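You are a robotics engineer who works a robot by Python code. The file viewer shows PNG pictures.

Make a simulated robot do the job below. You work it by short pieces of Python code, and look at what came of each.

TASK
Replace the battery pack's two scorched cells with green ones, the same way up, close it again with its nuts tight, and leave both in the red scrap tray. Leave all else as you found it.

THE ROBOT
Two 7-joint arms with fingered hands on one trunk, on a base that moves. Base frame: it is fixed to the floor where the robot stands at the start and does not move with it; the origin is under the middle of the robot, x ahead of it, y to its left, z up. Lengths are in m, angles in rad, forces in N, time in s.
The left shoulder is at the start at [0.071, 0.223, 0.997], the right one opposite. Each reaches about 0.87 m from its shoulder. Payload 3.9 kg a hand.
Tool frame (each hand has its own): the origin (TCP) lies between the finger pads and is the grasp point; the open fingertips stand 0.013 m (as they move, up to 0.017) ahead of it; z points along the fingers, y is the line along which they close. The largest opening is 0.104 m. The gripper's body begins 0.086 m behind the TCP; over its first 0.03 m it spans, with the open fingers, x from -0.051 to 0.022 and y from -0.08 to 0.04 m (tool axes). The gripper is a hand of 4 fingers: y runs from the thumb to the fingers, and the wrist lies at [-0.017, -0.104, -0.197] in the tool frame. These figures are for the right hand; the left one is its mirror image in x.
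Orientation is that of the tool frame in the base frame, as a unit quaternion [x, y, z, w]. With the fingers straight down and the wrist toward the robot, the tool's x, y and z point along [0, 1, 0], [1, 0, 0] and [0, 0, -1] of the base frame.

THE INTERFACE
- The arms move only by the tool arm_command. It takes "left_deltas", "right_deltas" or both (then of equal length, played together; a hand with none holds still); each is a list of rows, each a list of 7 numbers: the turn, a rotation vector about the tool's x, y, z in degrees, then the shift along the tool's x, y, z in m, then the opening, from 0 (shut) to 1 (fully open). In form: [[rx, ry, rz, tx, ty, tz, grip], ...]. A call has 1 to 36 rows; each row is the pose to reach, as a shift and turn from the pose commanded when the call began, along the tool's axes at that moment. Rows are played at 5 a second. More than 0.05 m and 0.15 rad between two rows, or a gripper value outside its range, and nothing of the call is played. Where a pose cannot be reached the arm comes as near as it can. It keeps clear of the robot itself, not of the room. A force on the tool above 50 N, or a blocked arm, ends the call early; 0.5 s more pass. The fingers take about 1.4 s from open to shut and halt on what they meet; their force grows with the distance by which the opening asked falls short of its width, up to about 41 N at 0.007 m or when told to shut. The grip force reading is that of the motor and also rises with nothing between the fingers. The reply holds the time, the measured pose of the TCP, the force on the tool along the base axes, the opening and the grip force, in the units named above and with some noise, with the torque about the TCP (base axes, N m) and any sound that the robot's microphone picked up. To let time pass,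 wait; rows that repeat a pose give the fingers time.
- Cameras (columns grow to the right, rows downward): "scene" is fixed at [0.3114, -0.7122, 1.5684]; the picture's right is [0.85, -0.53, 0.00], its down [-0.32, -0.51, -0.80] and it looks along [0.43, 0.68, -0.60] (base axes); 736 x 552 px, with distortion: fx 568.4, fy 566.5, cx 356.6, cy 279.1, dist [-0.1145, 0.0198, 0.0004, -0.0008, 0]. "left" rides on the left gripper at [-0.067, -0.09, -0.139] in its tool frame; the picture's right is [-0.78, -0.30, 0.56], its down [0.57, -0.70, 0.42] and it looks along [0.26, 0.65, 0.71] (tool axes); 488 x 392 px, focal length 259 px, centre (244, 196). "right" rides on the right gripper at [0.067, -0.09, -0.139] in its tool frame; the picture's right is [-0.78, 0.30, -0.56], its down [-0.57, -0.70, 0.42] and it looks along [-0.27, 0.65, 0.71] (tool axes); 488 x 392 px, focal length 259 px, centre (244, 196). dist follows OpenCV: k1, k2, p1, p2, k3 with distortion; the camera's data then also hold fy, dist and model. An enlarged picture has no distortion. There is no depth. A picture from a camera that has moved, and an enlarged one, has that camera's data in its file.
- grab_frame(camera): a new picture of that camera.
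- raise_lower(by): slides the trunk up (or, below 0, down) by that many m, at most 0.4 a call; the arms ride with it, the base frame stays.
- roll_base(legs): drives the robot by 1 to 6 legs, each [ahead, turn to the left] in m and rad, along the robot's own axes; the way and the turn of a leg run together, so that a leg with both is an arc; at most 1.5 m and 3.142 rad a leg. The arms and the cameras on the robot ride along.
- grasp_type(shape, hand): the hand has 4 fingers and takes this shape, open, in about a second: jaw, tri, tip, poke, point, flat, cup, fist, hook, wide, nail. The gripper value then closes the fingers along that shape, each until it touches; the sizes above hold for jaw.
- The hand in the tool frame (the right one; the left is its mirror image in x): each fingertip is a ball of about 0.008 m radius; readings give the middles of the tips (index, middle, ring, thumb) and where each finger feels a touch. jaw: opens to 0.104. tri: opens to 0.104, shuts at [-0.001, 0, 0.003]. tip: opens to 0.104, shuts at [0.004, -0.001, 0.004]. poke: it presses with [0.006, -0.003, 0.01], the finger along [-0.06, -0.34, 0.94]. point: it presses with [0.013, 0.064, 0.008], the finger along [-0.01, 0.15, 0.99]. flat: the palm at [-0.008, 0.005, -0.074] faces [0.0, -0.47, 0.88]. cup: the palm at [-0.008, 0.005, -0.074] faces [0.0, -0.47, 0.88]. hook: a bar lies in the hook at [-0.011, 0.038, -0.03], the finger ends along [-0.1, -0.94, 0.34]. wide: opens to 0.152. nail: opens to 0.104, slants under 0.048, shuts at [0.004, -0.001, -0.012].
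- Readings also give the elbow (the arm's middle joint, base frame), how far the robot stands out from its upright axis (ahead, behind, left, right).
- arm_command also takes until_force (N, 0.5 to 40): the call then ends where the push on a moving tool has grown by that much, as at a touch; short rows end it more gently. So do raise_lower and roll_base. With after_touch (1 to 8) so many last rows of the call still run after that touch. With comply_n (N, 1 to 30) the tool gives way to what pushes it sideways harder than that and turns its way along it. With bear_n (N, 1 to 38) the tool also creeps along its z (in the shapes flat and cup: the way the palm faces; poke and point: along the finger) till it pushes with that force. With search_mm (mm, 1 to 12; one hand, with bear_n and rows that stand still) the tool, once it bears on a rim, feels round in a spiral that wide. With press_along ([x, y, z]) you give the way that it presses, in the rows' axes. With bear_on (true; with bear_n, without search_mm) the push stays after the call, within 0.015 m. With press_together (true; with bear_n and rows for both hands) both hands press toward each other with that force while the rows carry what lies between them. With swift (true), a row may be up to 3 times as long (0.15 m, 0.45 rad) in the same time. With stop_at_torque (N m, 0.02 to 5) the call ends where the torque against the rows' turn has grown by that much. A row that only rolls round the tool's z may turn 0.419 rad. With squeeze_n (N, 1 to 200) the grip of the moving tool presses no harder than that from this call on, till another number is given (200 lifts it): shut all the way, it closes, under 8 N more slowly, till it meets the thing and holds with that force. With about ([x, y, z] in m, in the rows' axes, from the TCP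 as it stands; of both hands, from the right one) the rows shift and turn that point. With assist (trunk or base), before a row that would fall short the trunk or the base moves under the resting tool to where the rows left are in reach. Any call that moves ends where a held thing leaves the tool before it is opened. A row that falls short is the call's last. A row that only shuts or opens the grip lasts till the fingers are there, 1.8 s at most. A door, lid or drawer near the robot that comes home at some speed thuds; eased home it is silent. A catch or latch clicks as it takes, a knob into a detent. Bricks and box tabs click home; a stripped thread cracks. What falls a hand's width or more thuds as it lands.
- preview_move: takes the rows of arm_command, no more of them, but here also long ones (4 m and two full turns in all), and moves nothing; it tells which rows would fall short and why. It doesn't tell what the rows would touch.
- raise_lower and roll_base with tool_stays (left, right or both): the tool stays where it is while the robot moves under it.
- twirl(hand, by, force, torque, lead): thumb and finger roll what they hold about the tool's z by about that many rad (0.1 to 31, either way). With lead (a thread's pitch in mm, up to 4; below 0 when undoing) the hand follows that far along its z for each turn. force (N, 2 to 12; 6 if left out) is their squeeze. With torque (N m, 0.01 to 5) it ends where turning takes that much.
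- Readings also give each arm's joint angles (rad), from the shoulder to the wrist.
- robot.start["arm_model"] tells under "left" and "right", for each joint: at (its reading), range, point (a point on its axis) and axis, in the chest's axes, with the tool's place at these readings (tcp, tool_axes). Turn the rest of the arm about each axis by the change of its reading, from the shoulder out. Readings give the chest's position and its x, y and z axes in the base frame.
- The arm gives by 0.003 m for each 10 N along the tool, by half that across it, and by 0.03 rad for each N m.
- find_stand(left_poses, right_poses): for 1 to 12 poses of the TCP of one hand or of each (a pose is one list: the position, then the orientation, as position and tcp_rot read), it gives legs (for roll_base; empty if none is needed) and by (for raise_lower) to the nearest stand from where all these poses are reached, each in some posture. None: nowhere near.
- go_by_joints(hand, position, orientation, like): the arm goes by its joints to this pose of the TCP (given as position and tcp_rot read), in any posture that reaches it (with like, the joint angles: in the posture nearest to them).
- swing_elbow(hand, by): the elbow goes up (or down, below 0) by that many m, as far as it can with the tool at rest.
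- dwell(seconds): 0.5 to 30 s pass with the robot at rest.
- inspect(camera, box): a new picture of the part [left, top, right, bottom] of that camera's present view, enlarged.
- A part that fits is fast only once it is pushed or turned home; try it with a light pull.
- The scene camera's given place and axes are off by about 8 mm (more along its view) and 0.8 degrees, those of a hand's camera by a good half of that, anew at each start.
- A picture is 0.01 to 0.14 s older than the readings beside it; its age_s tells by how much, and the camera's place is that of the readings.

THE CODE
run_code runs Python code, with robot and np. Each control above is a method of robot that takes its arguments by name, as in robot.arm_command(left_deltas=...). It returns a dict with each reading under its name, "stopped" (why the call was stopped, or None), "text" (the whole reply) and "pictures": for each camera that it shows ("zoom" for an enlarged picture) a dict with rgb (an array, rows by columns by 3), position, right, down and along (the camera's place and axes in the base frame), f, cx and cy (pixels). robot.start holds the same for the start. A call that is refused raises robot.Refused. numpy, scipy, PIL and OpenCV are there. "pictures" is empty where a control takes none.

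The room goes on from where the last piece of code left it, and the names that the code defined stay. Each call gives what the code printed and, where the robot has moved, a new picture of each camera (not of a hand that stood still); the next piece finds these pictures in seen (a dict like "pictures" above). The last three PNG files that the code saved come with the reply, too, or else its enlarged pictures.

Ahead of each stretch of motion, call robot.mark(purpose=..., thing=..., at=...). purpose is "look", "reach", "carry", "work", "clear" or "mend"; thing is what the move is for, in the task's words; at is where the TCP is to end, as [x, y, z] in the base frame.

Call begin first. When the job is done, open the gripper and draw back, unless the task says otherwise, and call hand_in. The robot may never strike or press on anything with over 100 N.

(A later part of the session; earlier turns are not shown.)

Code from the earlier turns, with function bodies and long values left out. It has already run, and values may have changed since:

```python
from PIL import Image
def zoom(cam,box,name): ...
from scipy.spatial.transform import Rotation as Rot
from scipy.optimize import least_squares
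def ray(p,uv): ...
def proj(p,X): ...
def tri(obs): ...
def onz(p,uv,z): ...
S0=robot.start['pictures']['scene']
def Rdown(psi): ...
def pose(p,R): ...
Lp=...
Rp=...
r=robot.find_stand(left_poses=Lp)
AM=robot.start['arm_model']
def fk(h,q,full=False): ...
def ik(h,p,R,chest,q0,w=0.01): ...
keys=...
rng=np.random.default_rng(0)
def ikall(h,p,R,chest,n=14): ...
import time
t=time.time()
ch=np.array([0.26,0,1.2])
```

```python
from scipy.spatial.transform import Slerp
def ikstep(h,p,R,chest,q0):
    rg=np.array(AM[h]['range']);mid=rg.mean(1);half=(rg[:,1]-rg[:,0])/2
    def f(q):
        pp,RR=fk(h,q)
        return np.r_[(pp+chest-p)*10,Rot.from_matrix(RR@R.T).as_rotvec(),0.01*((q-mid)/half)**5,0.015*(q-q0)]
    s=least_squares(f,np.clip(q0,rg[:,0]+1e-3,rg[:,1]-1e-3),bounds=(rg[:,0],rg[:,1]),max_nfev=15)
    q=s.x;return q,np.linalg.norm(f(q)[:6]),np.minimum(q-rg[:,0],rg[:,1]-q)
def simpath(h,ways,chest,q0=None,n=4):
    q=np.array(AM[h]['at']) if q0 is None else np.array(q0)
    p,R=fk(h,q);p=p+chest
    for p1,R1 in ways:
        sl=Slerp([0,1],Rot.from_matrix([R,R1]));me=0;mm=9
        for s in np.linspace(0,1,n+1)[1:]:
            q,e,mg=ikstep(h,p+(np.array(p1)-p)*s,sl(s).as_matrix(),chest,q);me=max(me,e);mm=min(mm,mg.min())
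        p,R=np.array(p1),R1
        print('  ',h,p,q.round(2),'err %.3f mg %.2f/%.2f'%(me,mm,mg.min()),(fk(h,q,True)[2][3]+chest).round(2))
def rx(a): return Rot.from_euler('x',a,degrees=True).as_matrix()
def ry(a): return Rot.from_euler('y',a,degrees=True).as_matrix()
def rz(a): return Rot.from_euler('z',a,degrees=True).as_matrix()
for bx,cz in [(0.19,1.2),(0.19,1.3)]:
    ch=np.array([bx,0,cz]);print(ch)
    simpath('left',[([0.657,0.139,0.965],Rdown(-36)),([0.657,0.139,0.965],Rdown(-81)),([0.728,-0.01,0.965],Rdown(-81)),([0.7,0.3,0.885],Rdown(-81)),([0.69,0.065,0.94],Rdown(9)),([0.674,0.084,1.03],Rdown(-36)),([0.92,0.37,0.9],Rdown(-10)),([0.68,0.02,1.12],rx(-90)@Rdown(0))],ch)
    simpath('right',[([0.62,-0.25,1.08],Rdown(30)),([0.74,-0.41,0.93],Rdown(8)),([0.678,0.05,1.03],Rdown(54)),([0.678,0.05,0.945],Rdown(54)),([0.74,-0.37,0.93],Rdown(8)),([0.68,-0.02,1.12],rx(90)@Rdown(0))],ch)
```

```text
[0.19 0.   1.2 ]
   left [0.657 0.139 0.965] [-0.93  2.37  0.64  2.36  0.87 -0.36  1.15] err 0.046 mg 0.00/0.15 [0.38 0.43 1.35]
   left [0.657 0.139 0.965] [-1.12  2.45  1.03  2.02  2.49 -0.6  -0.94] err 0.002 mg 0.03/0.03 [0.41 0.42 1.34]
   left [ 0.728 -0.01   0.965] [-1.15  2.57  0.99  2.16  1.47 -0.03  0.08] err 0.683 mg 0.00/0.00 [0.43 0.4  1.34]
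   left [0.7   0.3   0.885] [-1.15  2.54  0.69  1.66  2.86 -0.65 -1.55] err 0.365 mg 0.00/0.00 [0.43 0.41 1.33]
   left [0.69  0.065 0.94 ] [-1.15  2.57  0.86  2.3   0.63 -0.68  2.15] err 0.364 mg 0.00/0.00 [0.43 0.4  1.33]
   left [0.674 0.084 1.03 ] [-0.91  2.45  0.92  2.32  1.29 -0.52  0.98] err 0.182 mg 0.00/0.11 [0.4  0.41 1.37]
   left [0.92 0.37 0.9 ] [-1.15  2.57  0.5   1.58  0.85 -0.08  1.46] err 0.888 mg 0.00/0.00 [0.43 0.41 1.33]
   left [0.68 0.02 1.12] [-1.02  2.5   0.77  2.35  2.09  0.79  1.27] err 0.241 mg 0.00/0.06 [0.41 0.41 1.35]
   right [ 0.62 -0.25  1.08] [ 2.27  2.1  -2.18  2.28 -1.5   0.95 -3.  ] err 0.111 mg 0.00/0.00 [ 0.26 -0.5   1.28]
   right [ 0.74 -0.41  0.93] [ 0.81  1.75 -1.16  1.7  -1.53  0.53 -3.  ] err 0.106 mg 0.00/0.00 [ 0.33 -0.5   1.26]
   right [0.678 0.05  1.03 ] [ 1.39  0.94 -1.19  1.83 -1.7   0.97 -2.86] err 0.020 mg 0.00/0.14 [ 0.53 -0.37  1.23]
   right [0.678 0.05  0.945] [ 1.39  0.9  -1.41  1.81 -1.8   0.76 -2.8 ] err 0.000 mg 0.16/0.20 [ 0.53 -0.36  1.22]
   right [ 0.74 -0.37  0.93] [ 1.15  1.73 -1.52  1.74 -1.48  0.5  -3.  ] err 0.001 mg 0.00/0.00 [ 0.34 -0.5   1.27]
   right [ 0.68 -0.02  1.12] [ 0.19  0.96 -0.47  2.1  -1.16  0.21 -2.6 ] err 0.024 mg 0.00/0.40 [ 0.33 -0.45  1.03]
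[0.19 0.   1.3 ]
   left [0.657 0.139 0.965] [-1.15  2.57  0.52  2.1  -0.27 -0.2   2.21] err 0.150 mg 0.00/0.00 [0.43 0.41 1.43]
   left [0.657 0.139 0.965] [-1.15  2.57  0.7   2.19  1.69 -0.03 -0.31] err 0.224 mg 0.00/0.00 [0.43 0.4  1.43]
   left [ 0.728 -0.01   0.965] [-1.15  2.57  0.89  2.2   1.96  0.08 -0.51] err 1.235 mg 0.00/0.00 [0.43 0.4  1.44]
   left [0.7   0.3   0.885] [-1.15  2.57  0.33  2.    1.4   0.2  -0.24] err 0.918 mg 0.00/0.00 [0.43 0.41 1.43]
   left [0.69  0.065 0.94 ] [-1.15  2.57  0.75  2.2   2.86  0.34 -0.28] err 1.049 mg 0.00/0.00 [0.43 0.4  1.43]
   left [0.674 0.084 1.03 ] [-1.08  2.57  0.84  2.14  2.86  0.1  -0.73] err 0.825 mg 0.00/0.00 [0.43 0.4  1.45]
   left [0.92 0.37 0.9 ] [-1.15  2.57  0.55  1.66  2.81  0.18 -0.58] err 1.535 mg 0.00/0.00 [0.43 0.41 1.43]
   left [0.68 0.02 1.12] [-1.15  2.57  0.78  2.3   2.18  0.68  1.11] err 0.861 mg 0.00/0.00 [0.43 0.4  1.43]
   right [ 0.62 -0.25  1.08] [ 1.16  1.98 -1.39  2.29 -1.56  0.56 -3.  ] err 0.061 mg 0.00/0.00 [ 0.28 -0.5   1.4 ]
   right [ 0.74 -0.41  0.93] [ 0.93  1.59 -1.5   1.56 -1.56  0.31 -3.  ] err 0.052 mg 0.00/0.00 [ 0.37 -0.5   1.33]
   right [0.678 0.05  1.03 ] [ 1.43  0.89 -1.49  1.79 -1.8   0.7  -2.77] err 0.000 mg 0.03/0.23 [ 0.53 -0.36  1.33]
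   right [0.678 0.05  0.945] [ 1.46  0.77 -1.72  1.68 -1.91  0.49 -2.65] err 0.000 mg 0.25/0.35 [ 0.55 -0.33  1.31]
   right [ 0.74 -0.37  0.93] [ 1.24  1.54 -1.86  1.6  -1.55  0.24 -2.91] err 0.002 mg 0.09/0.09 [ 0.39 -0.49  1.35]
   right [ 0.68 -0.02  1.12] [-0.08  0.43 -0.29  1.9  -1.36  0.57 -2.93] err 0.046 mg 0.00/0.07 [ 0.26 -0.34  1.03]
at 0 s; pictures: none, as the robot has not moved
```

```python
def rodr(a,t):
    K=np.array([[0,-a[2],a[1]],[a[2],0,-a[0]],[-a[1],a[0],0]]);return np.eye(3)+np.sin(t)*K+(1-np.cos(t))*K@K
AX={h:np.array(AM[h]['axis'])/np.linalg.norm(AM[h]['axis'],axis=1)[:,None] for h in AM}
def fkj(h,q):
    m=AM[h];R=np.eye(3);t=np.zeros(3);P=[];A=[]
    for i in range(7):
        a=AX[h][i];p=np.array(m['point'][i]);P.append(R@p+t);A.append(R@a)
        Ri=rodr(a,q[i]-m['at'][i]);t=R@(p-Ri@p)+t;R=R@Ri
    p=R@np.array(m['tcp'])+t;P=np.array(P);A=np.array(A)
    J=np.vstack([np.cross(A,p-P).T,A.T])
    return p,R@np.array(m['tool_axes']).T,P,J
def newton(h,p,R,chest,q,it=30):
    q=q.copy()
    for _ in range(it):
        pp,RR,P,J=fkj(h,q);e=np.r_[p-chest-pp,Rot.from_matrix(R@RR.T).as_rotvec()]
        if np.linalg.norm(e)<1e-5:return q,True
        d=J.T@np.linalg.solve(J@J.T+1e-5*np.eye(6),e);q+=d*min(1,0.4/np.abs(d).max())
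    return q,False
def selfmotion(h,p,R,chest,q):
    q,ok=newton(h,p,R,chest,q,80)
    if not ok:return []
    out=[];prev=None;q0=q.copy()
    for k in range(260):
        J=fkj(h,q)[3];n=np.linalg.svd(J)[2][-1]
        if prev is not None and n@prev<0:n=-n
        prev=n;q,ok=newton(h,p,R,chest,q+0.08*n)
        qq=(q+np.pi)%(2*np.pi)-np.pi
        out.append(qq)
    return out
def scan(h,p,R,chest,q):
    rg=np.array(AM[h]['range']);res={}
    for qq in selfmotion(h,np.array(p,float),R,chest,np.array(q,float)):
        for flip in (0,1):
            q2=qq.copy()
            if flip:
                q2[4]+=np.pi;q2[5]*=-1;q2[6]+=np.pi;q2=(q2+np.pi)%(2*np.pi)-np.pi
            mg=np.minimum(q2-rg[:,0],rg[:,1]-q2).min()
            if mg>0.0:
                el=fkj(h,q2)[2][3]+chest
                res.setdefault(int(np.sign(q2[5])),[]).append((el[2],mg,q2,el))
    for s,l in res.items():
        b=max(l,key=lambda x:x[1]);print('   j6',s,'elbow z %.2f..%.2f'%(min(x[0] for x in l),max(x[0] for x in l)),'best %.2f'%b[1],b[2].round(2),b[3].round(2))
qn=[0.5,0.5,-0.5,1.9,0.7,-1.2,0.5]
for bx,cz in [(0.19,1.25)]:
    ch=np.array([bx,0,cz]);print(ch)
    for h,p,R in [('left',[0.657,0.139,0.965],Rdown(-36)),('left',[0.657,0.139,0.965],Rdown(-81)),('left',[0.728,-0.01,0.965],Rdown(-81)),('left',[0.7,0.3,0.885],Rdown(-81)),('left',[0.69,0.065,0.94],Rdown(9)),('left',[0.92,0.37,0.9],Rdown(-10)),('left',[0.68,0.02,1.12],rx(-90)@Rdown(0)),
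      ('right',[0.62,-0.25,1.08],Rdown(30)),('right',[0.74,-0.41,0.93],Rdown(8)),('right',[0.678,0.05,0.945],Rdown(54)),('right',[0.68,-0.02,1.12],rx(90)@Rdown(0))]:
        print(h,p,R[:,1].round(2),R[:,2].round(2));scan(h,p,R,ch,qn)
```

```text
[0.19 0.   1.25]
left [0.657, 0.139, 0.965] [ 0.81 -0.59  0.  ] [ 0.  0. -1.]
   j6 -1 elbow z 0.96..1.39 best 0.24 [ 0.03 -0.16 -0.16  2.28  0.14 -1.75 -0.43] [0.3  0.17 0.97]
   j6 1 elbow z 0.96..1.38 best 0.14 [ 1.78  1.44 -2.32  2.37 -2.72  0.44 -1.8 ] [0.42 0.46 1.36]
left [0.657, 0.139, 0.965] [ 0.16 -0.99  0.  ] [ 0.  0. -1.]
   j6 -1 elbow z 0.98..1.42 best 0.37 [ 1.91  1.3  -2.17  2.14  2.35 -0.42 -0.91] [0.45 0.42 1.39]
   j6 1 elbow z 0.98..1.45 best 0.37 [ 1.91  1.3  -2.17  2.14 -0.79  0.42  2.23] [0.45 0.42 1.39]
left [0.728, -0.01, 0.965] [ 0.16 -0.99  0.  ] [ 0.  0. -1.]
   j6 -1 elbow z 1.01..1.43 best 0.70 [ 0.72  0.55 -0.7   1.81  1.19 -1.31 -0.4 ] [0.48 0.33 1.08]
   j6 1 elbow z 1.01..1.43 best 0.55 [ 1.88  0.79 -2.02  1.78 -0.73  0.37  2.45] [0.54 0.3  1.37]
left [0.7, 0.3, 0.885] [ 0.16 -0.99  0.  ] [ 0.  0. -1.]
   j6 -1 elbow z 0.99..1.33 best 0.78 [ 0.7   1.38 -0.99  1.73  2.06 -0.94 -1.21] [0.39 0.49 1.22]
   j6 1 elbow z 0.99..1.36 best 0.82 [ 1.28  1.42 -1.71  1.69 -0.71  0.76  1.72] [0.43 0.47 1.29]
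left [0.69, 0.065, 0.94] [0.99 0.16 0.  ] [ 0.  0. -1.]
   j6 -1 elbow z 0.97..1.44 best 0.38 [ 0.12  0.01 -0.61  2.02 -0.38 -1.63  0.7 ] [0.32 0.21 0.97]
   j6 1 elbow z 0.97..1.44 best 0.28 [ 1.29  0.98 -1.7   2.23 -2.58  1.35 -1.19] [0.51 0.39 1.24]
left [0.92, 0.37, 0.9] [ 0.98 -0.17  0.  ] [ 0.  0. -1.]
   j6 -1 elbow z 1.07..1.30 best 1.11 [ 1.1   1.04 -1.4   1.14  1.46 -0.55  0.24] [0.49 0.42 1.22]
   j6 1 elbow z 1.07..1.30 best 0.52 [1.45 0.12 2.05 0.72 2.09 0.9  2.11] [0.57 0.21 1.21]
left [0.68, 0.02, 1.12] [1. 0. 0.] [ 0. -1. -0.]
   j6 -1 elbow z 0.96..1.41 best 0.52 [-0.06  0.3  -0.14  1.99  1.51 -0.74  0.47] [0.27 0.3  0.97]
   j6 1 elbow z 0.96..1.41 best 0.48 [ 1.54  1.34 -2.05  2.03  1.55  0.7   1.54] [0.45 0.45 1.32]
right [0.62, -0.25, 1.08] [0.87 0.5  0.  ] [ 0.  0. -1.]
   j6 -1 elbow z 0.99..1.34 best 0.36 [-0.77  1.77  0.72  2.15  1.77 -0.78 -0.04] [ 0.26 -0.5   1.32]
   j6 1 elbow z 0.99..1.33 best 0.13 [ 0.13  0.53  0.43  2.24 -2.16  1.86  2.87] [ 0.33 -0.38  1.01]
right [0.74, -0.41, 0.93] [0.99 0.14 0.  ] [ 0.  0. -1.]
   j6 -1 elbow z 0.98..1.35 best 0.95 [ 0.09  1.32 -0.23  1.57  1.37 -0.79 -0.08] [ 0.31 -0.5   1.18]
   j6 1 elbow z 0.98..1.35 best 0.56 [ 1.36  1.7  -2.    1.95 -2.25  0.29 -2.22] [ 0.35 -0.49  1.32]
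right [0.678, 0.05, 0.945] [0.59 0.81 0.  ] [ 0.  0. -1.]
   j6 -1 elbow z 0.98..1.45 best 0.76 [ 1.62  0.82 -1.79  1.75  1.38 -0.48  0.48] [ 0.55 -0.33  1.31]
   j6 1 elbow z 0.98..1.45 best 0.44 [ 0.93  0.78 -1.23  2.07 -2.37  0.98 -2.54] [ 0.5  -0.37  1.14]
right [0.68, -0.02, 1.12] [1. 0. 0.] [ 0.  1. -0.]
   j6 -1 elbow z 0.96..1.41 best 0.52 [-0.06  0.3  -0.14  1.99  1.51 -0.74  0.47] [ 0.27 -0.3   0.97]
   j6 1 elbow z 0.96..1.41 best 0.48 [ 1.55  1.34 -2.06  2.03  1.55  0.7   1.54] [ 0.45 -0.45  1.32]
at 0 s; pictures: none, as the robot has not moved
```

```python
for bx,cz in [(0.13,1.23)]:
    ch=np.array([bx,0,cz]);print(ch)
    for h,p,R in [('left',[0.657,0.139,0.965],Rdown(-36)),('left',[0.657,0.139,1.03],Rdown(-36)),('left',[0.657,0.139,0.965],Rdown(-81)),('left',[0.728,-0.01,0.965],Rdown(-81)),('left',[0.7,0.3,0.885],Rdown(-81)),('left',[0.85,0.1,0.885],Rdown(-81)),('left',[0.69,0.065,0.94],Rdown(9)),('left',[0.92,0.37,0.9],Rdown(-10)),('left',[0.92,0.37,0.9],Rdown(-36)),('left',[0.66,0.02,1.12],rx(-90)@Rdown(0)),
      ('right',[0.66,-0.38,1.06],Rdown(8)),('right',[0.74,-0.41,0.93],Rdown(8)),('right',[0.678,0.05,0.945],Rdown(54)),('right',[0.66,-0.02,1.12],rx(90)@Rdown(0))]:
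        print(h,p,R[:,1].round(2),R[:,2].round(2));scan(h,p,R,ch,qn)
```

```text
[0.13 0.   1.23]
left [0.657, 0.139, 0.965] [ 0.81 -0.59  0.  ] [ 0.  0. -1.]
   j6 -1 elbow z 0.96..1.40 best 0.62 [ 0.54  1.08 -0.53  1.89  1.17 -1.07  0.08] [0.34 0.46 1.13]
   j6 1 elbow z 0.96..1.39 best 0.29 [ 1.85  1.34 -2.27  2.22 -2.41  0.37 -1.98] [0.39 0.43 1.35]
left [0.657, 0.139, 1.03] [ 0.81 -0.59  0.  ] [ 0.  0. -1.]
   j6 -1 elbow z 0.98..1.42 best 0.59 [ 0.61  1.09 -0.43  1.92  1.24 -1.21  0.09] [0.36 0.46 1.14]
   j6 1 elbow z 0.98..1.42 best 0.26 [ 0.51  0.99 -0.47  2.26 -2.15  1.32 -2.74] [0.35 0.44 1.1 ]
left [0.657, 0.139, 0.965] [ 0.16 -0.99  0.  ] [ 0.  0. -1.]
   j6 -1 elbow z 0.98..1.42 best 0.58 [ 1.66  1.28 -1.83  1.94  2.27 -0.63 -0.87] [0.41 0.43 1.33]
   j6 1 elbow z 0.98..1.42 best 0.60 [ 1.78  1.24 -1.96  1.92 -0.75  0.59  2.19] [0.41 0.41 1.35]
left [0.728, -0.01, 0.965] [ 0.16 -0.99  0.  ] [ 0.  0. -1.]
   j6 -1 elbow z 1.03..1.39 best 0.94 [ 1.43  0.8  -1.45  1.57  1.92 -0.78 -0.53] [0.49 0.34 1.25]
   j6 1 elbow z 1.03..1.39 best 0.67 [ 1.79  0.73 -1.89  1.5  -0.67  0.58  2.33] [0.49 0.29 1.33]
left [0.7, 0.3, 0.885] [ 0.16 -0.99  0.  ] [ 0.  0. -1.]
   j6 -1 elbow z 1.00..1.30 best 0.88 [ 0.75  1.19 -0.85  1.49  1.97 -1.13 -1.19] [0.36 0.46 1.17]
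   j6 1 elbow z 1.00..1.33 best 1.06 [ 1.2   1.28 -1.51  1.45 -0.77  0.93  1.77] [0.39 0.45 1.25]
left [0.85, 0.1, 0.885] [ 0.16 -0.99  0.  ] [ 0.  0. -1.]
left [0.69, 0.065, 0.94] [0.99 0.16 0.  ] [ 0.  0. -1.]
   j6 -1 elbow z 0.96..1.43 best 0.74 [ 1.68  0.89 -1.78  1.78  1.03 -1.06  1.64] [0.48 0.34 1.31]
   j6 1 elbow z 0.96..1.43 best 0.74 [ 1.68  0.89 -1.78  1.78 -2.11  1.06 -1.5 ] [0.48 0.34 1.31]
left [0.92, 0.37, 0.9] [ 0.98 -0.17  0.  ] [ 0.  0. -1.]
left [0.92, 0.37, 0.9] [ 0.81 -0.59  0.  ] [ 0.  0. -1.]
left [0.66, 0.02, 1.12] [1. 0. 0.] [ 0. -1. -0.]
   j6 -1 elbow z 0.94..1.41 best 0.62 [ 0.1   0.33 -0.13  1.89  1.52 -0.73  0.54] [0.26 0.31 0.96]
   j6 1 elbow z 0.94..1.41 best 0.58 [ 1.54  1.32 -1.95  1.93  1.48  0.61  1.69] [0.39 0.44 1.3 ]
right [0.66, -0.38, 1.06] [0.99 0.14 0.  ] [ 0.  0. -1.]
   j6 -1 elbow z 0.99..1.45 best 0.41 [-0.72  1.91  0.59  2.1   1.46 -0.71  0.55] [ 0.22 -0.5   1.32]
   j6 1 elbow z 0.99..1.45 best 0.41 [-0.72  1.91  0.59  2.1  -1.68  0.71 -2.59] [ 0.22 -0.5   1.32]
right [0.74, -0.41, 0.93] [0.99 0.14 0.  ] [ 0.  0. -1.]
   j6 -1 elbow z 0.99..1.35 best 1.15 [ 0.4   1.27 -0.43  1.37  1.4  -0.85 -0.13] [ 0.3  -0.49  1.16]
   j6 1 elbow z 0.99..1.35 best 0.54 [ 1.49  1.54 -2.02  1.77 -1.9   0.33 -2.46] [ 0.34 -0.48  1.3 ]
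right [0.678, 0.05, 0.945] [0.59 0.81 0.  ] [ 0.  0. -1.]
   j6 -1 elbow z 0.98..1.43 best 0.97 [ 1.44  0.8  -1.56  1.54  1.54 -0.62  0.12] [ 0.49 -0.34  1.25]
   j6 1 elbow z 0.98..1.43 best 0.61 [ 1.7   0.8  -1.94  1.9  -2.12  0.42 -2.23] [ 0.49 -0.32  1.31]
right [0.66, -0.02, 1.12] [1. 0. 0.] [ 0.  1. -0.]
   j6 -1 elbow z 0.94..1.41 best 0.62 [ 0.1   0.33 -0.13  1.89  1.52 -0.73  0.54] [ 0.26 -0.31  0.96]
   j6 1 elbow z 0.94..1.41 best 0.58 [ 1.55  1.32 -1.95  1.93  1.48  0.61  1.69] [ 0.39 -0.44  1.3 ]
at 0 s; pictures: none, as the robot has not moved
```

```python
r=robot.grab_frame(camera='left');print(r['text'])
LOG=[]   # pictures kept for calibration
def brief(r,hs=('left','right')):
    for h in hs:
        if h+'_position' in r:
            print(h,np.array(r[h+'_position']),'F',r.get(h+'_ft_force'),'T',r.get(h+'_wrist_torque'),'w',r.get(h+'_gripper_width'),'gf',r.get(h+'_gripper_force'),'q',r.get(h+'_joint angles'))
    print('stopped:',r.get('stopped'),'t',r.get('time_s'))
robot.mark(purpose='reach',thing='battery pack',at=[0.55,0.44,1.19])
r=robot.raise_lower(by=0.21);brief(r)
def shot(cam,box=None,name=None):
    r=robot.inspect(camera=cam,box=[int(b) for b in box]) if box is not None else robot.grab_frame(camera=cam)
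    p=dict(r['pictures']['zoom' if box is not None else cam]);p['cam']=cam
    if name: Image.fromarray(p['rgb']).save(name)
    return p
RA=shot('right',name='a.png');LA=shot('left',name='b.png')
def boxat(p,X,half,asp=None):
    uv=proj(p,X);H,W=p['rgb'].shape[:2];hh=half*H/W
    u=np.clip(uv[0],half,W-half);v=np.clip(uv[1],hh,H-hh)
    return [u-half,v-hh,u+half,v+hh]
PC=np.array([0.6927,0.0648,0.95])
print(proj(RA,PC),proj(LA,PC))
RAz=shot('right',boxat(RA,PC,70),'c.png')
r=robot.roll_base(legs=[[0.17,0]]);print(r['text'])
```

```text
taken
left [0.3815 0.4391 1.1892] F [0.9, -0.2, -0.7] T [0.01, -0.05, 0.0] w 0.1039 gf 0.0 q [0.059, 1.04, 0.86, 2.335, 1.363, -2.011, 0.37]
right [0.5048 0.0072 1.2319] F [0.3, -0.4, 0.1] T [-0.03, -0.01, -0.03] w 0.1035 gf 0.0 q [1.742, 0.881, -0.96, 1.7, -1.817, 1.723, -2.0]
stopped: None t 3.1
[165.5536 191.1773] [434.8177  25.8183]
time_s: 5.2
left_position: [0.5481, 0.4398, 1.1896]
left_tcp_rot: [0.707, 0.708, 0.0, -0.001]
left_ft_force: [0.4, 0.1, 0.0]
left_wrist_torque: [0.0, -0.03, 0.01]
left_gripper_width: 0.1039
left_gripper_force: 0.0
left_shape: jaw
left_fingertips: [[-0.0117, 0.0592, 0.0028], [0.0111, 0.0589, 0.0032], [0.0355, 0.0603, 0.0004], [-0.0005, -0.0599, 0.0009]]
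left_joint angles: [0.061, 1.042, 0.86, 2.334, 1.365, -2.011, 0.37]
left_elbow: [0.2694, 0.4828, 1.0796]
right_position: [0.6728, 0.0083, 1.2323]
right_tcp_rot: [0.706, 0.708, 0.0, 0.0]
right_ft_force: [0.3, 0.1, -0.2]
right_wrist_torque: [-0.01, 0.01, -0.01]
right_gripper_width: 0.1037
right_gripper_force: 0.0
right_shape: jaw
right_fingertips: [[0.0119, 0.0588, 0.0029], [-0.0109, 0.0603, 0.0036], [-0.0351, 0.0602, 0.0003], [-0.0001, -0.0602, 0.0008]]
right_joint angles: [1.744, 0.88, -0.962, 1.696, -1.817, 1.723, -2.0]
right_elbow: [0.5071, -0.3253, 1.3267]
trunk travel left (down, up): [-0.658, 0.282]
robot x, y, heading: [0.1636, 0.0028, 0.001]
stands out: [0.582, 0.235, 0.557, 0.401]
chest position: [0.1669, 0.0001, 1.2044]
chest axes: [[1.0, 0.0014, 0.0005], [-0.0014, 1.0, -0.0001], [-0.0005, 0.0001, 1.0]]
at 5 s; pictures: scene, right, left, a.png, b.png, c.png
```

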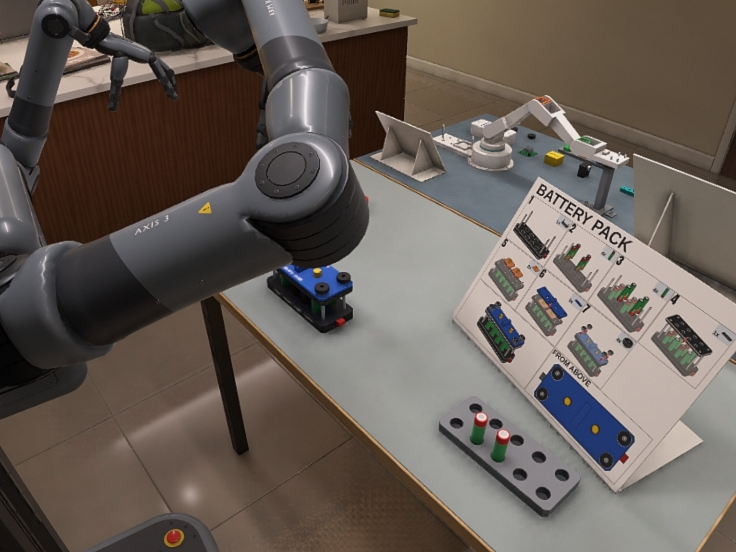

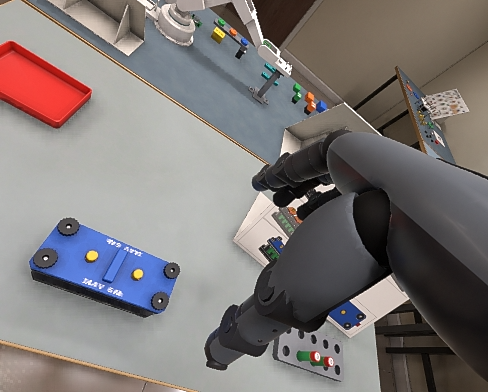

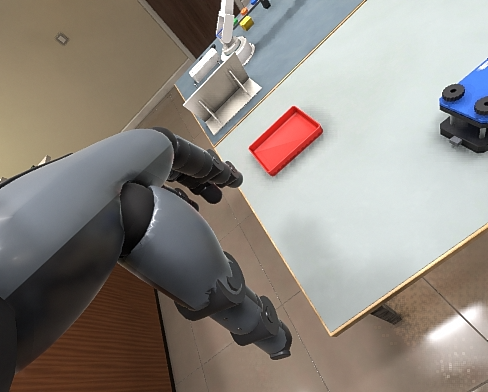

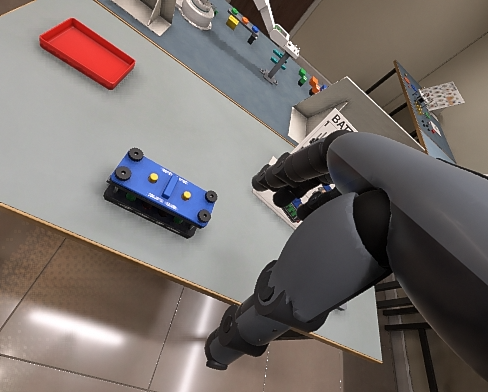

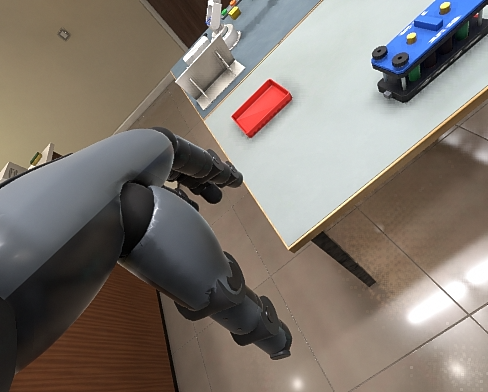

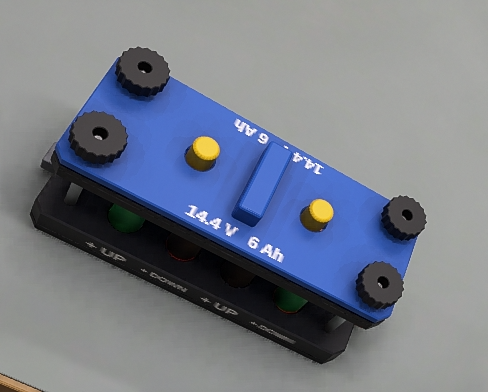

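```python
RB=shot('right');LB=shot('left')
print(RB['position'],LB['position'],shot('right')['position'],seen['right']['position'])
RBz=shot('right',[20,195,190,330],'a.png')
LBz=shot('left',[407,60,488,160],'b.png')
RBk=shot('right',[262,312,362,392],'c.png')
RBt=shot('right',[0,30,130,135]);LBt=shot('left',[235,95,345,185])
```

```text
[0.5814 0.0762 1.3728] [0.4573 0.3734 1.3304] [0.5814 0.0762 1.3728] [0.5814 0.0762 1.3728]
at 5 s; pictures: a.png, b.png, c.png
```

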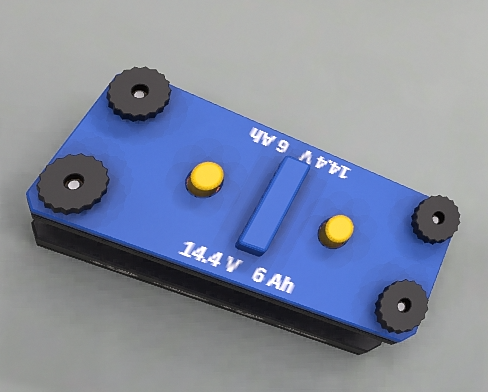

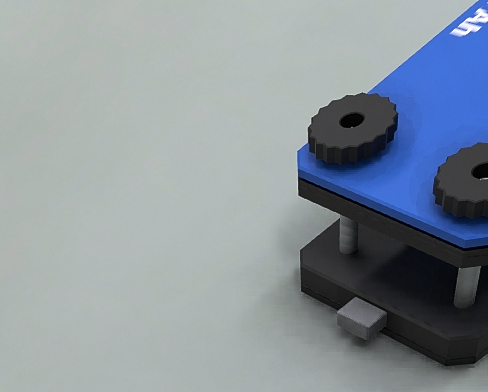

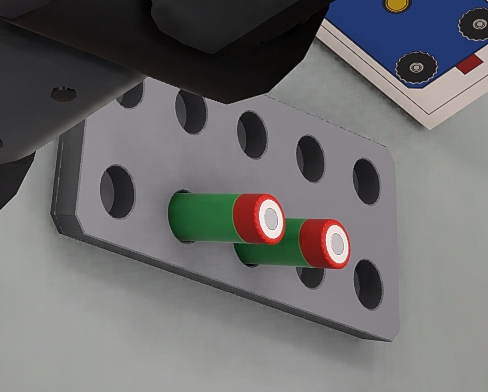

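```python
last=r
CMD={}
def meas(h,r=None):
    r=r or last
    return np.array(r[h+'_position']),Rot.from_quat(r[h+'_tcp_rot']).as_matrix()
CMD['left']=(np.array([0.5481,0.4398,1.1896]),Rdown(0));CMD['right']=(np.array([0.6728,0.0083,1.2323]),Rdown(0))
GR={'left':1.0,'right':1.0}
def path(h,ways,step=0.035,astep=0.12,n=None,ease=True,blend=0.0,start=None):
    """ways: list of (p,R,grip). returns list of (p,R,g) rows along a smooth path"""
    p0,R0=start or CMD[h];P=[p0];RR=[R0];G=[GR[h]]
    for p,R,g in ways:
        P.append(np.array(p,float));RR.append(RR[-1] if R is None else R);G.append(G[-1] if g is None else g)
    cost=[max(np.linalg.norm(P[i+1]-P[i])/step,Rot.from_matrix(RR[i+1]@RR[i].T).magnitude()/astep,1e-3) for i in range(len(P)-1)]
    T=np.r_[0,np.cumsum(cost)];sl=Slerp(T,Rot.from_matrix(RR));P=np.array(P)
    def pos(t): return np.array([np.interp(t,T,P[:,k]) for k in range(3)])
    N=n or int(np.ceil(T[-1]+(1 if ease and T[-1]>1.5 else 0)));N=max(N,1)
    s=np.linspace(0,1,N+1)
    if ease and N>=4:
        v=np.ones(N);v[0]=0.6;v[-1]=0.45;s=np.r_[0,np.cumsum(v)]/v.sum()
    rows=[]
    for t in np.clip(s[1:]*T[-1],0,T[-1]):
        b=min(blend,t,T[-1]-t)
        p=np.mean([pos(t+x) for x in np.linspace(-b,b,7)],0) if b>0 else pos(t)
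        rows.append((p,sl(t).as_matrix(),float(np.interp(t,T,G))))
    return rows
def deltas(h,rows):
    p0,R0=CMD[h]
    return [[float(x) for x in np.r_[Rot.from_matrix(R0.T@R).as_rotvec(degrees=True),R0.T@(p-p0),np.clip(g,0,1)]] for p,R,g in rows]
def play(left=None,right=None,quiet=False,**kw):
    global last
    a={};rows={'left':left,'right':right}
    n=max(len(x) for x in rows.values() if x)
    for h,x in rows.items():
        if x: rows[h]=x+[x[-1]]*(n-len(x));a[h+'_deltas']=deltas(h,rows[h])
    r=robot.arm_command(**a,**kw);last=r
    for h,x in rows.items():
        if x:
            GR[h]=x[-1][2]
            if r['stopped'] or 'bear_n' in kw or 'comply_n' in kw: CMD[h]=(meas(h)[0],x[-1][1])
            else: CMD[h]=(x[-1][0],x[-1][1])
            if not quiet:
                p,R=meas(h);print(h,'err mm',((p-x[-1][0])*1000).round(1),'deg',Rot.from_matrix(R@x[-1][1].T).as_rotvec(degrees=True).round(2))
    if not quiet: brief(r,[h for h in rows if rows[h]])
    extra(r)
    return r
def extra(r):
    known=('time_s','left_','right_','trunk travel','robot x','stands out','chest ')
    for l in r['text'].split('\n'):
        if not l.startswith(known): print('>>',l)
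def prev(h,rows): print(robot.preview_move(**{h+'_deltas':deltas(h,rows)})['text'])
prev('right',path('right',[([0.69,-0.39,1.07],Rdown(8),None)]))
prev('left',path('left',[([0.66,0.16,1.04],Rdown(-81),None)]))
CH=np.array([0.167,0,1.2044])
scan('right',[0.69,-0.39,1.07],Rdown(8),CH,qn)
```

```text
right hand would fall short: row 13, 14 (row 13: joint 7 at its end (1 is at the shoulder); short by 0.022 m and 0.017 rad; another posture of the arm reaches the last pose; with assist the robot looks for a place from which the rows are in reach)
right fingertips at the last pose, as now bent (base frame): [[0.747, -0.369, 1.067], [0.751, -0.392, 1.066], [0.755, -0.416, 1.07], [0.631, -0.398, 1.069]]
every row is in reach
left fingertips at the last pose, as now bent (base frame): [[0.657, 0.099, 1.036], [0.68, 0.102, 1.035], [0.703, 0.106, 1.039], [0.65, 0.219, 1.038]]
   j6 -1 elbow z 0.99..1.45 best 0.42 [-0.73  1.83  0.73  2.09  1.54 -0.84  0.46] [ 0.25 -0.5   1.29]
   j6 1 elbow z 1.02..1.45 best 0.37 [ 2.19 -0.02  2.2   1.82  1.81  1.29  1.63] [ 0.49 -0.1   1.36]
at 5 s; pictures: scene
```

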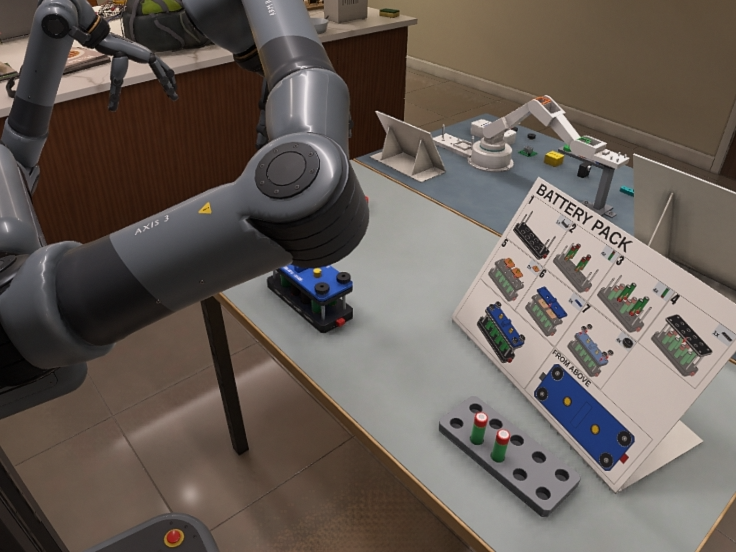

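```python
q0=np.array(last['right_joint angles'])
tgt=np.array([0.69,-0.39,1.08])
rg=np.array(AM['right']['range'])
c=[]
for qq in selfmotion('right',tgt,Rdown(8),CH,np.array(qn)):
    if qq[5]>0: qq=qq.copy();qq[4]+=np.pi;qq[5]*=-1;qq[6]+=np.pi;qq=(qq+np.pi)%(2*np.pi)-np.pi
    mg=np.minimum(qq-rg[:,0],rg[:,1]-qq).min()
    if mg>0.15:c.append((qq,mg,fkj('right',qq)[2][3]+CH))
for x in c[::4]:print(x[0].round(2),round(x[1],2),x[2].round(2))
q1=min(c,key=lambda x:abs(x[2][2]-1.1))[0]
print(q1)
for s in np.linspace(0,1,11):
    p,R,P,J=fkj('right',q0+(q1-q0)*s);print((p+CH).round(3),R[:,2].round(2),(P[5]+CH).round(2))
print('card top',tri([(S0,(538,178)),(RA,(346,74))]))
```

```text
[ 0.16  1.08  0.25  2.13  1.11 -1.55  0.31] 0.38 [ 0.3  -0.48  1.08]
[ 0.07  1.29  0.24  2.13  1.24 -1.37  0.37] 0.38 [ 0.28 -0.5   1.13]
[-0.05  1.49  0.25  2.13  1.36 -1.19  0.42] 0.39 [ 0.26 -0.51  1.19]
[-0.21  1.67  0.33  2.12  1.46 -1.03  0.44] 0.39 [ 0.25 -0.51  1.24]
[-0.43  1.77  0.49  2.11  1.52 -0.93  0.45] 0.41 [ 0.25 -0.51  1.27]
[-0.66  1.82  0.69  2.09  1.55 -0.88  0.45] 0.42 [ 0.25 -0.5   1.28]
[-0.89  1.85  0.91  2.08  1.56 -0.85  0.45] 0.26 [ 0.25 -0.5   1.29]
[ 2.32  0.09  2.32  1.8  -1.47 -1.16 -1.52] 0.24 [ 0.48 -0.12  1.4 ]
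[ 2.18 -0.03  2.17  1.81 -1.33 -1.32 -1.49] 0.37 [ 0.49 -0.1   1.36]
[ 2.03 -0.13  1.99  1.83 -1.2  -1.46 -1.45] 0.27 [ 0.51 -0.09  1.31]
[ 1.87 -0.2   1.81  1.84 -1.08 -1.59 -1.38] 0.2 [ 0.51 -0.09  1.26]
[ 1.7  -0.24  1.62  1.86 -0.95 -1.71 -1.31] 0.16 [ 0.52 -0.09  1.22]
[ 1.52 -0.25  1.43  1.88 -0.82 -1.82 -1.22] 0.15 [ 0.52 -0.1   1.18]
[ 0.28  0.81  0.3   2.12  0.92 -1.77  0.18] 0.24 [ 0.34 -0.43  1.03]
[ 0.19  1.    0.26  2.13  1.06 -1.61  0.27] 0.39 [ 0.31 -0.47  1.07]
[ 0.1   1.21  0.24  2.13  1.19 -1.44  0.35] 0.38 [ 0.29 -0.49  1.11]
[-0.    1.41  0.24  2.13  1.31 -1.26  0.4 ] 0.38 [ 0.27 -0.51  1.17]
[-0.14  1.6   0.29  2.12  1.42 -1.09  0.44] 0.39 [ 0.25 -0.51  1.22]
[-0.34  1.74  0.42  2.11  1.5  -0.96  0.45] 0.4 [ 0.25 -0.51  1.26]
[-0.57  1.81  0.61  2.1   1.54 -0.9   0.45] 0.42 [ 0.25 -0.5   1.28]
[-0.8   1.84  0.83  2.08  1.56 -0.86  0.45] 0.35 [ 0.25 -0.5   1.29]
[ 0.1272  1.1573  0.2437  2.1299  1.1607 -1.4825  0.3315]
[0.673 0.007 1.232] [ 0.  0. -1.] [ 0.57 -0.01  1.43]
[0.625 0.08  1.251] [-0.25  0.51 -0.83] [ 0.57 -0.04  1.43]
[0.589 0.112 1.328] [-0.43  0.84 -0.33] [ 0.58 -0.09  1.43]
[0.594 0.089 1.43 ] [-0.37  0.88  0.3 ] [ 0.59 -0.13  1.42]
[0.644 0.012 1.512] [-0.06  0.63  0.77] [ 0.6  -0.18  1.41]
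[ 0.72  -0.097  1.537] [0.39 0.23 0.89] [ 0.61 -0.23  1.4 ]
[ 0.793 -0.211  1.495] [ 0.77 -0.15  0.62] [ 0.62 -0.28  1.38]
[ 0.834 -0.304  1.399] [ 0.93 -0.37  0.09] [ 0.62 -0.33  1.35]
[ 0.83  -0.363  1.278] [ 0.8  -0.37 -0.47] [ 0.61 -0.37  1.33]
[ 0.778 -0.388  1.164] [ 0.45 -0.21 -0.87] [ 0.6 -0.4  1.3]
[ 0.69 -0.39  1.08] [-0. -0. -1.] [ 0.59 -0.42  1.28]
card top (array([ 1.068 , -0.1183,  1.1599]), [0.03743356364149739, 0.03743356364149751])
at 5 s; pictures: none, as the robot has not moved
```

```python
tgt=np.array([0.69,-0.40,1.05])
robot.mark(purpose='reach',thing='green cell',at=tgt.tolist())
try:
    r=robot.go_by_joints(hand='right',position=tgt.tolist(),orientation=Rot.from_matrix(Rdown(8)).as_quat().tolist(),like=[0.2,1.0,0.25,2.05,1.06,-1.55,0.27])
    last=r;CMD['right']=(tgt,Rdown(8));brief(r);extra(r);print(r['right_elbow'],r['chest position'])
except robot.Refused as e: print('refused',e)
```

```text
left [0.5485 0.4398 1.1895] F [0.1, 0.6, -0.9] T [-0.02, 0.0, -0.01] w 0.1039 gf 0.0 q [0.059, 1.04, 0.86, 2.335, 1.363, -2.011, 0.37]
right [ 0.6908 -0.4002  1.0496] F [0.6, -0.6, 0.3] T [0.02, -0.01, 0.0] w 0.1038 gf 0.1 q [0.068, 1.082, 0.25, 2.122, 1.093, -1.452, 0.276]
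stopped: None t 10.7
[0.2817, -0.4815, 1.0782] [0.1674, -0.0, 1.2048]
at 11 s; pictures: scene, right
```

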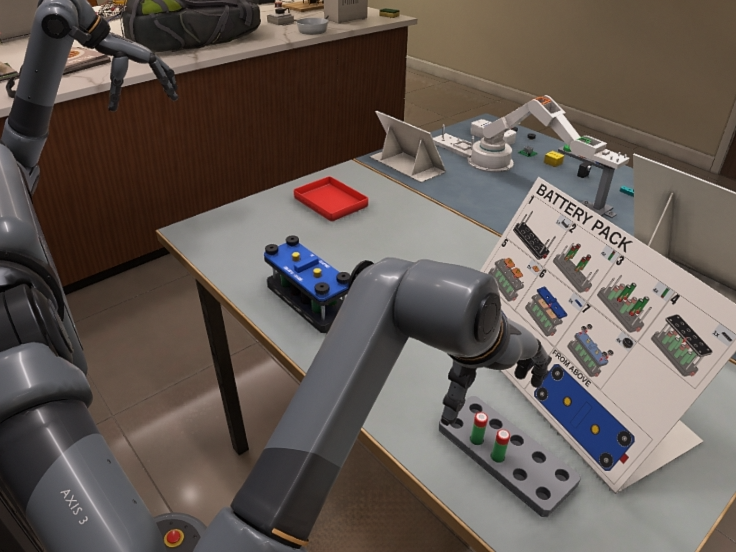

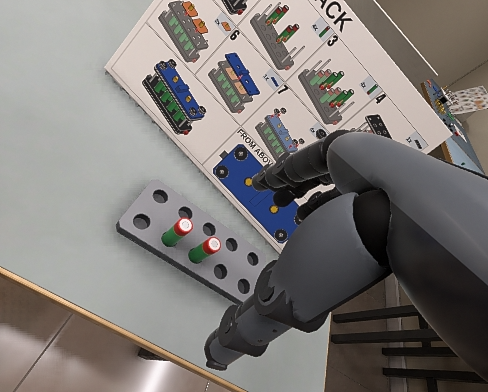

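```python
RC=shot('right')
RCk=shot('right',[110,175,260,295],'a.png')
shot('right',[145,0,235,70],'b.png');shot('right',[195,45,285,120],'c.png');
```

```text
at 11 s; pictures: a.png, b.png, c.png
```

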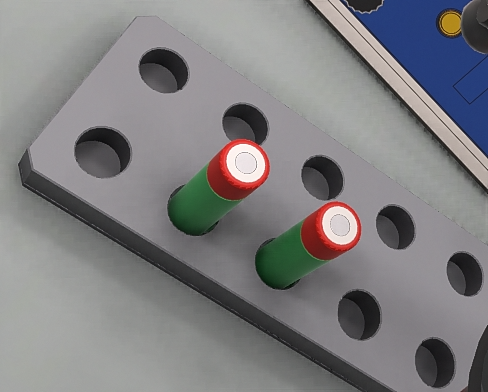

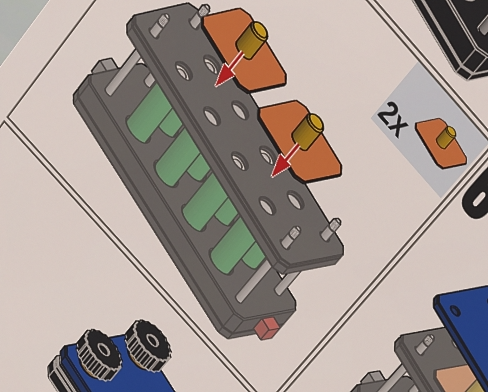

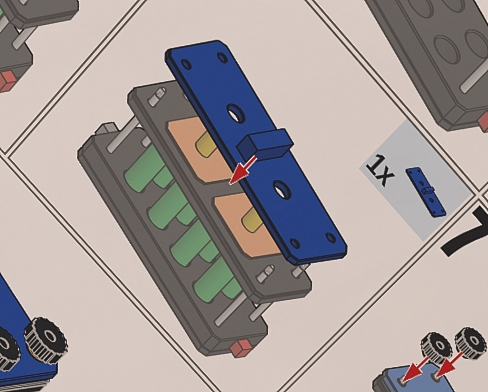

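```python
robot.mark(purpose='reach',thing='nut',at=[0.657,0.139,0.968])
r=robot.grasp_type(shape='tip',hand='left');last=r;print(r['left_fingertips'],r['left_gripper_width']);extra(r)
r=play(left=path('left',[([0.625,0.24,1.09],Rdown(-45),0.40)]))
print(r['left_fingertips'],r['left_elbow'])
LC=shot('left');LCz=shot('left',boxat(LC,PC,90),'a.png')
```

```text
[[-0.0124, 0.0575, 0.003], [0.0112, -0.0031, -0.0439], [0.0301, -0.0066, -0.0498], [-0.0005, -0.0599, 0.0009]] 0.0984
left err mm [ 0.1  1.1 -0.1] deg [0.21 0.09 0.28]
left [0.6251 0.2411 1.0899] F [-0.7, 0.7, 0.2] T [0.0, 0.01, -0.01] w 0.0425 gf 0.0 q [0.178, 1.283, 0.182, 2.379, 1.573, -1.375, 0.082]
stopped: None t 13.7
>> left joints allow a turn about the tool's z of: [3.316, -0.524]
[[-0.0089, 0.0281, 0.0046], [0.0113, -0.0039, -0.0459], [0.0292, -0.007, -0.0543], [0.0002, -0.0291, 0.0024]] [0.295, 0.4985, 1.1339]
at 14 s; pictures: scene, left, a.png
```

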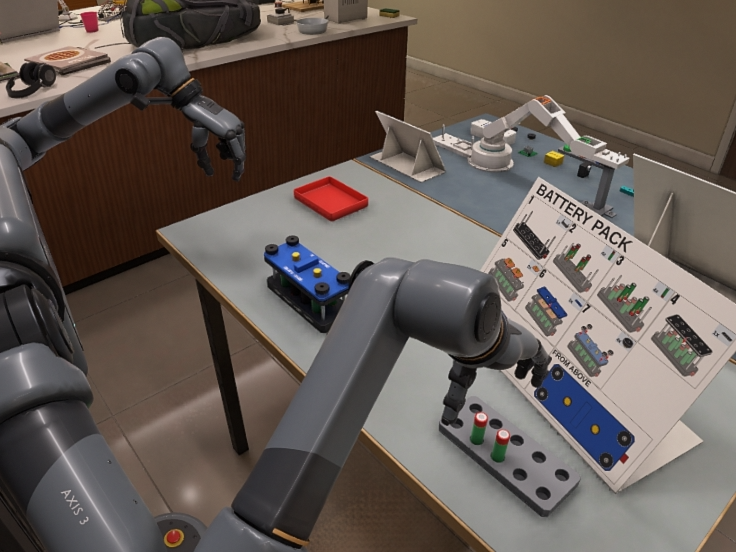

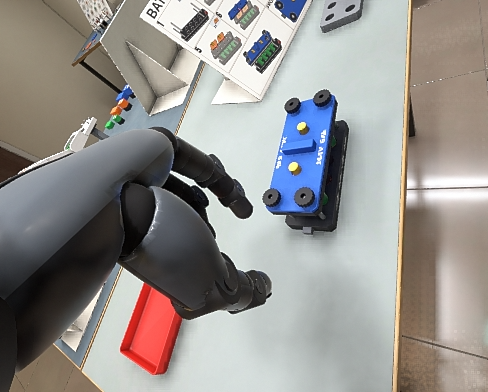

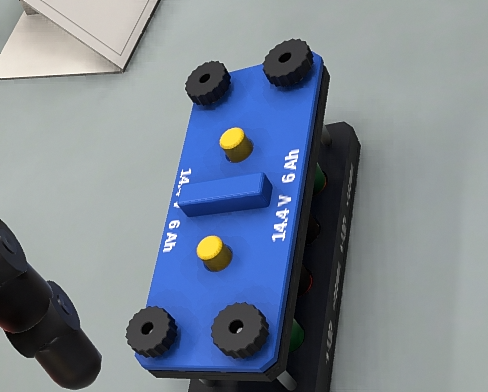

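```python
LCr=last
LCf=shot('left',[200,175,310,320],'a.png')
SC=shot('scene');SCf=shot('scene',[170,100,290,190],'b.png')
LCk=shot('left',[290,0,380,70]);LCt=shot('left',[95,275,215,385])
r=play(left=path('left',[([0.655,0.146,1.015],Rdown(-60),0.38)]))
print(r['left_fingertips'],r['left_elbow']);LDr=r
LD=shot('left');LDz=shot('left',boxat(LD,PC,120),'c.png')
```

```text
left err mm [-1.1 -0.7  0.2] deg [ 0.41  0.23 -0.09]
left [0.6539 0.1453 1.0152] F [-0.3, 0.2, -0.2] T [0.02, -0.01, -0.03] w 0.0403 gf 0.1 q [0.478, 1.117, -0.36, 2.29, 1.391, -1.269, -0.044]
stopped: None t 15.2
>> left joints allow a turn about the tool's z of: [3.316, -2.618]
[[-0.0085, 0.0271, 0.0039], [0.0113, -0.0039, -0.0459], [0.0299, -0.0073, -0.0532], [0.0, -0.0272, 0.0036]] [0.3661, 0.4652, 1.1036]
at 15 s; pictures: scene, left, a.png, b.png, c.png
```

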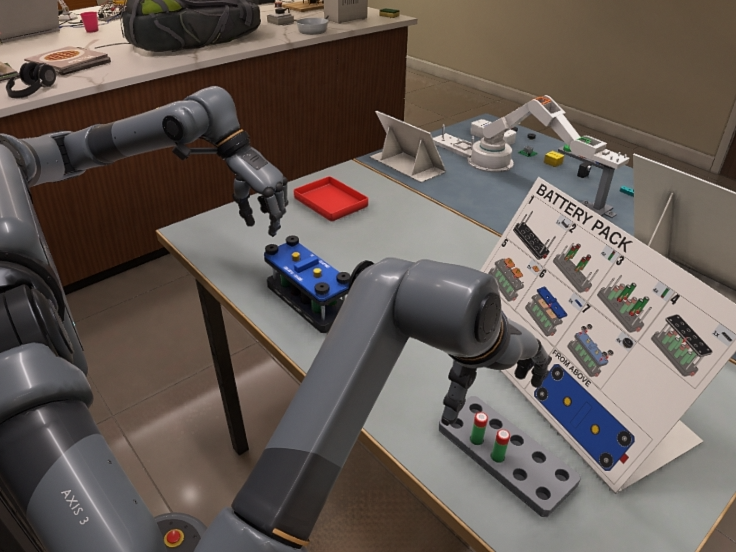

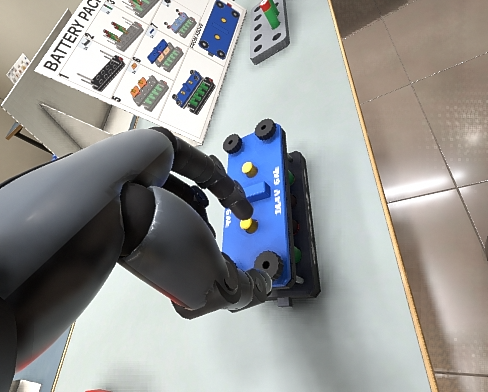

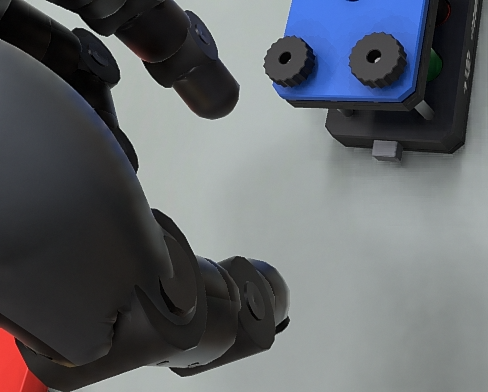

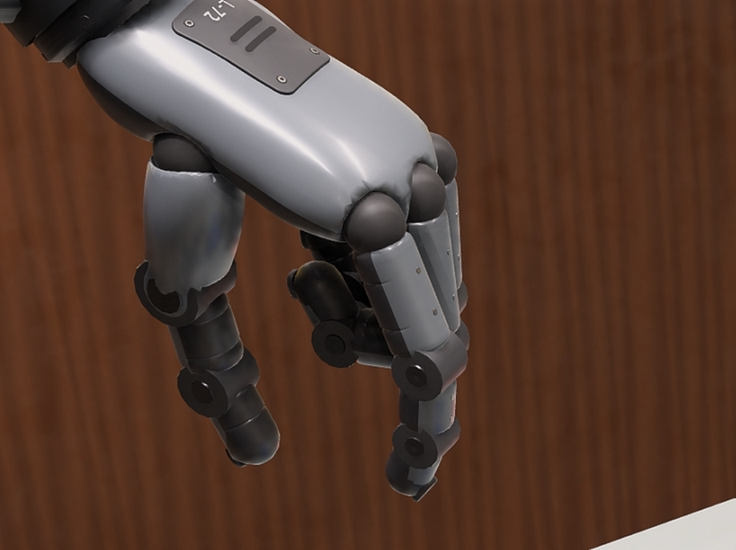

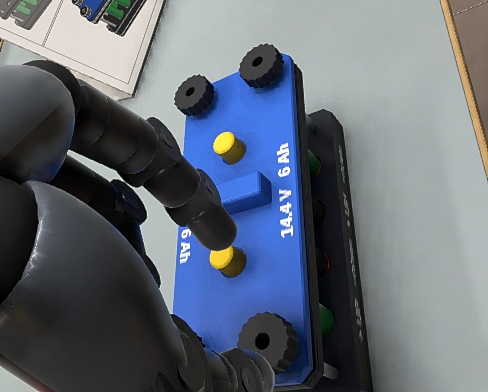

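```python
LDf=shot('left',[200,180,320,315],'a.png')
SDf=shot('scene',[225,180,345,290],'b.png')
LDk=shot('left',[235,0,325,72],'c.png')
def tipsW(r,h):
    p,R=meas(h,r);return p+np.array(r[h+'_fingertips'])@R.T
print(proj(LDf,tipsW(LDr,'left')),proj(SDf,tipsW(LDr,'left')),proj(LCf,tipsW(LCr,'left')),proj(SCf,tipsW(LCr,'left')))
```

```text
[[200.755  102.9142]
 [ 24.9586 183.4699]
 [-70.4899 238.2419]
 [244.1848 313.0001]] [[324.9395 271.2526]
 [275.1177 110.7226]
 [294.7109  69.9307]
 [219.0264 223.6466]] [[221.2282 110.2847]
 [ 57.565  189.0062]
 [-32.9028 235.4845]
 [259.8673 315.7811]] [[434.6827 492.8812]
 [344.1247 309.2006]
 [353.7634 260.859 ]
 [277.9032 456.1412]]
at 15 s; pictures: a.png, b.png, c.png
```

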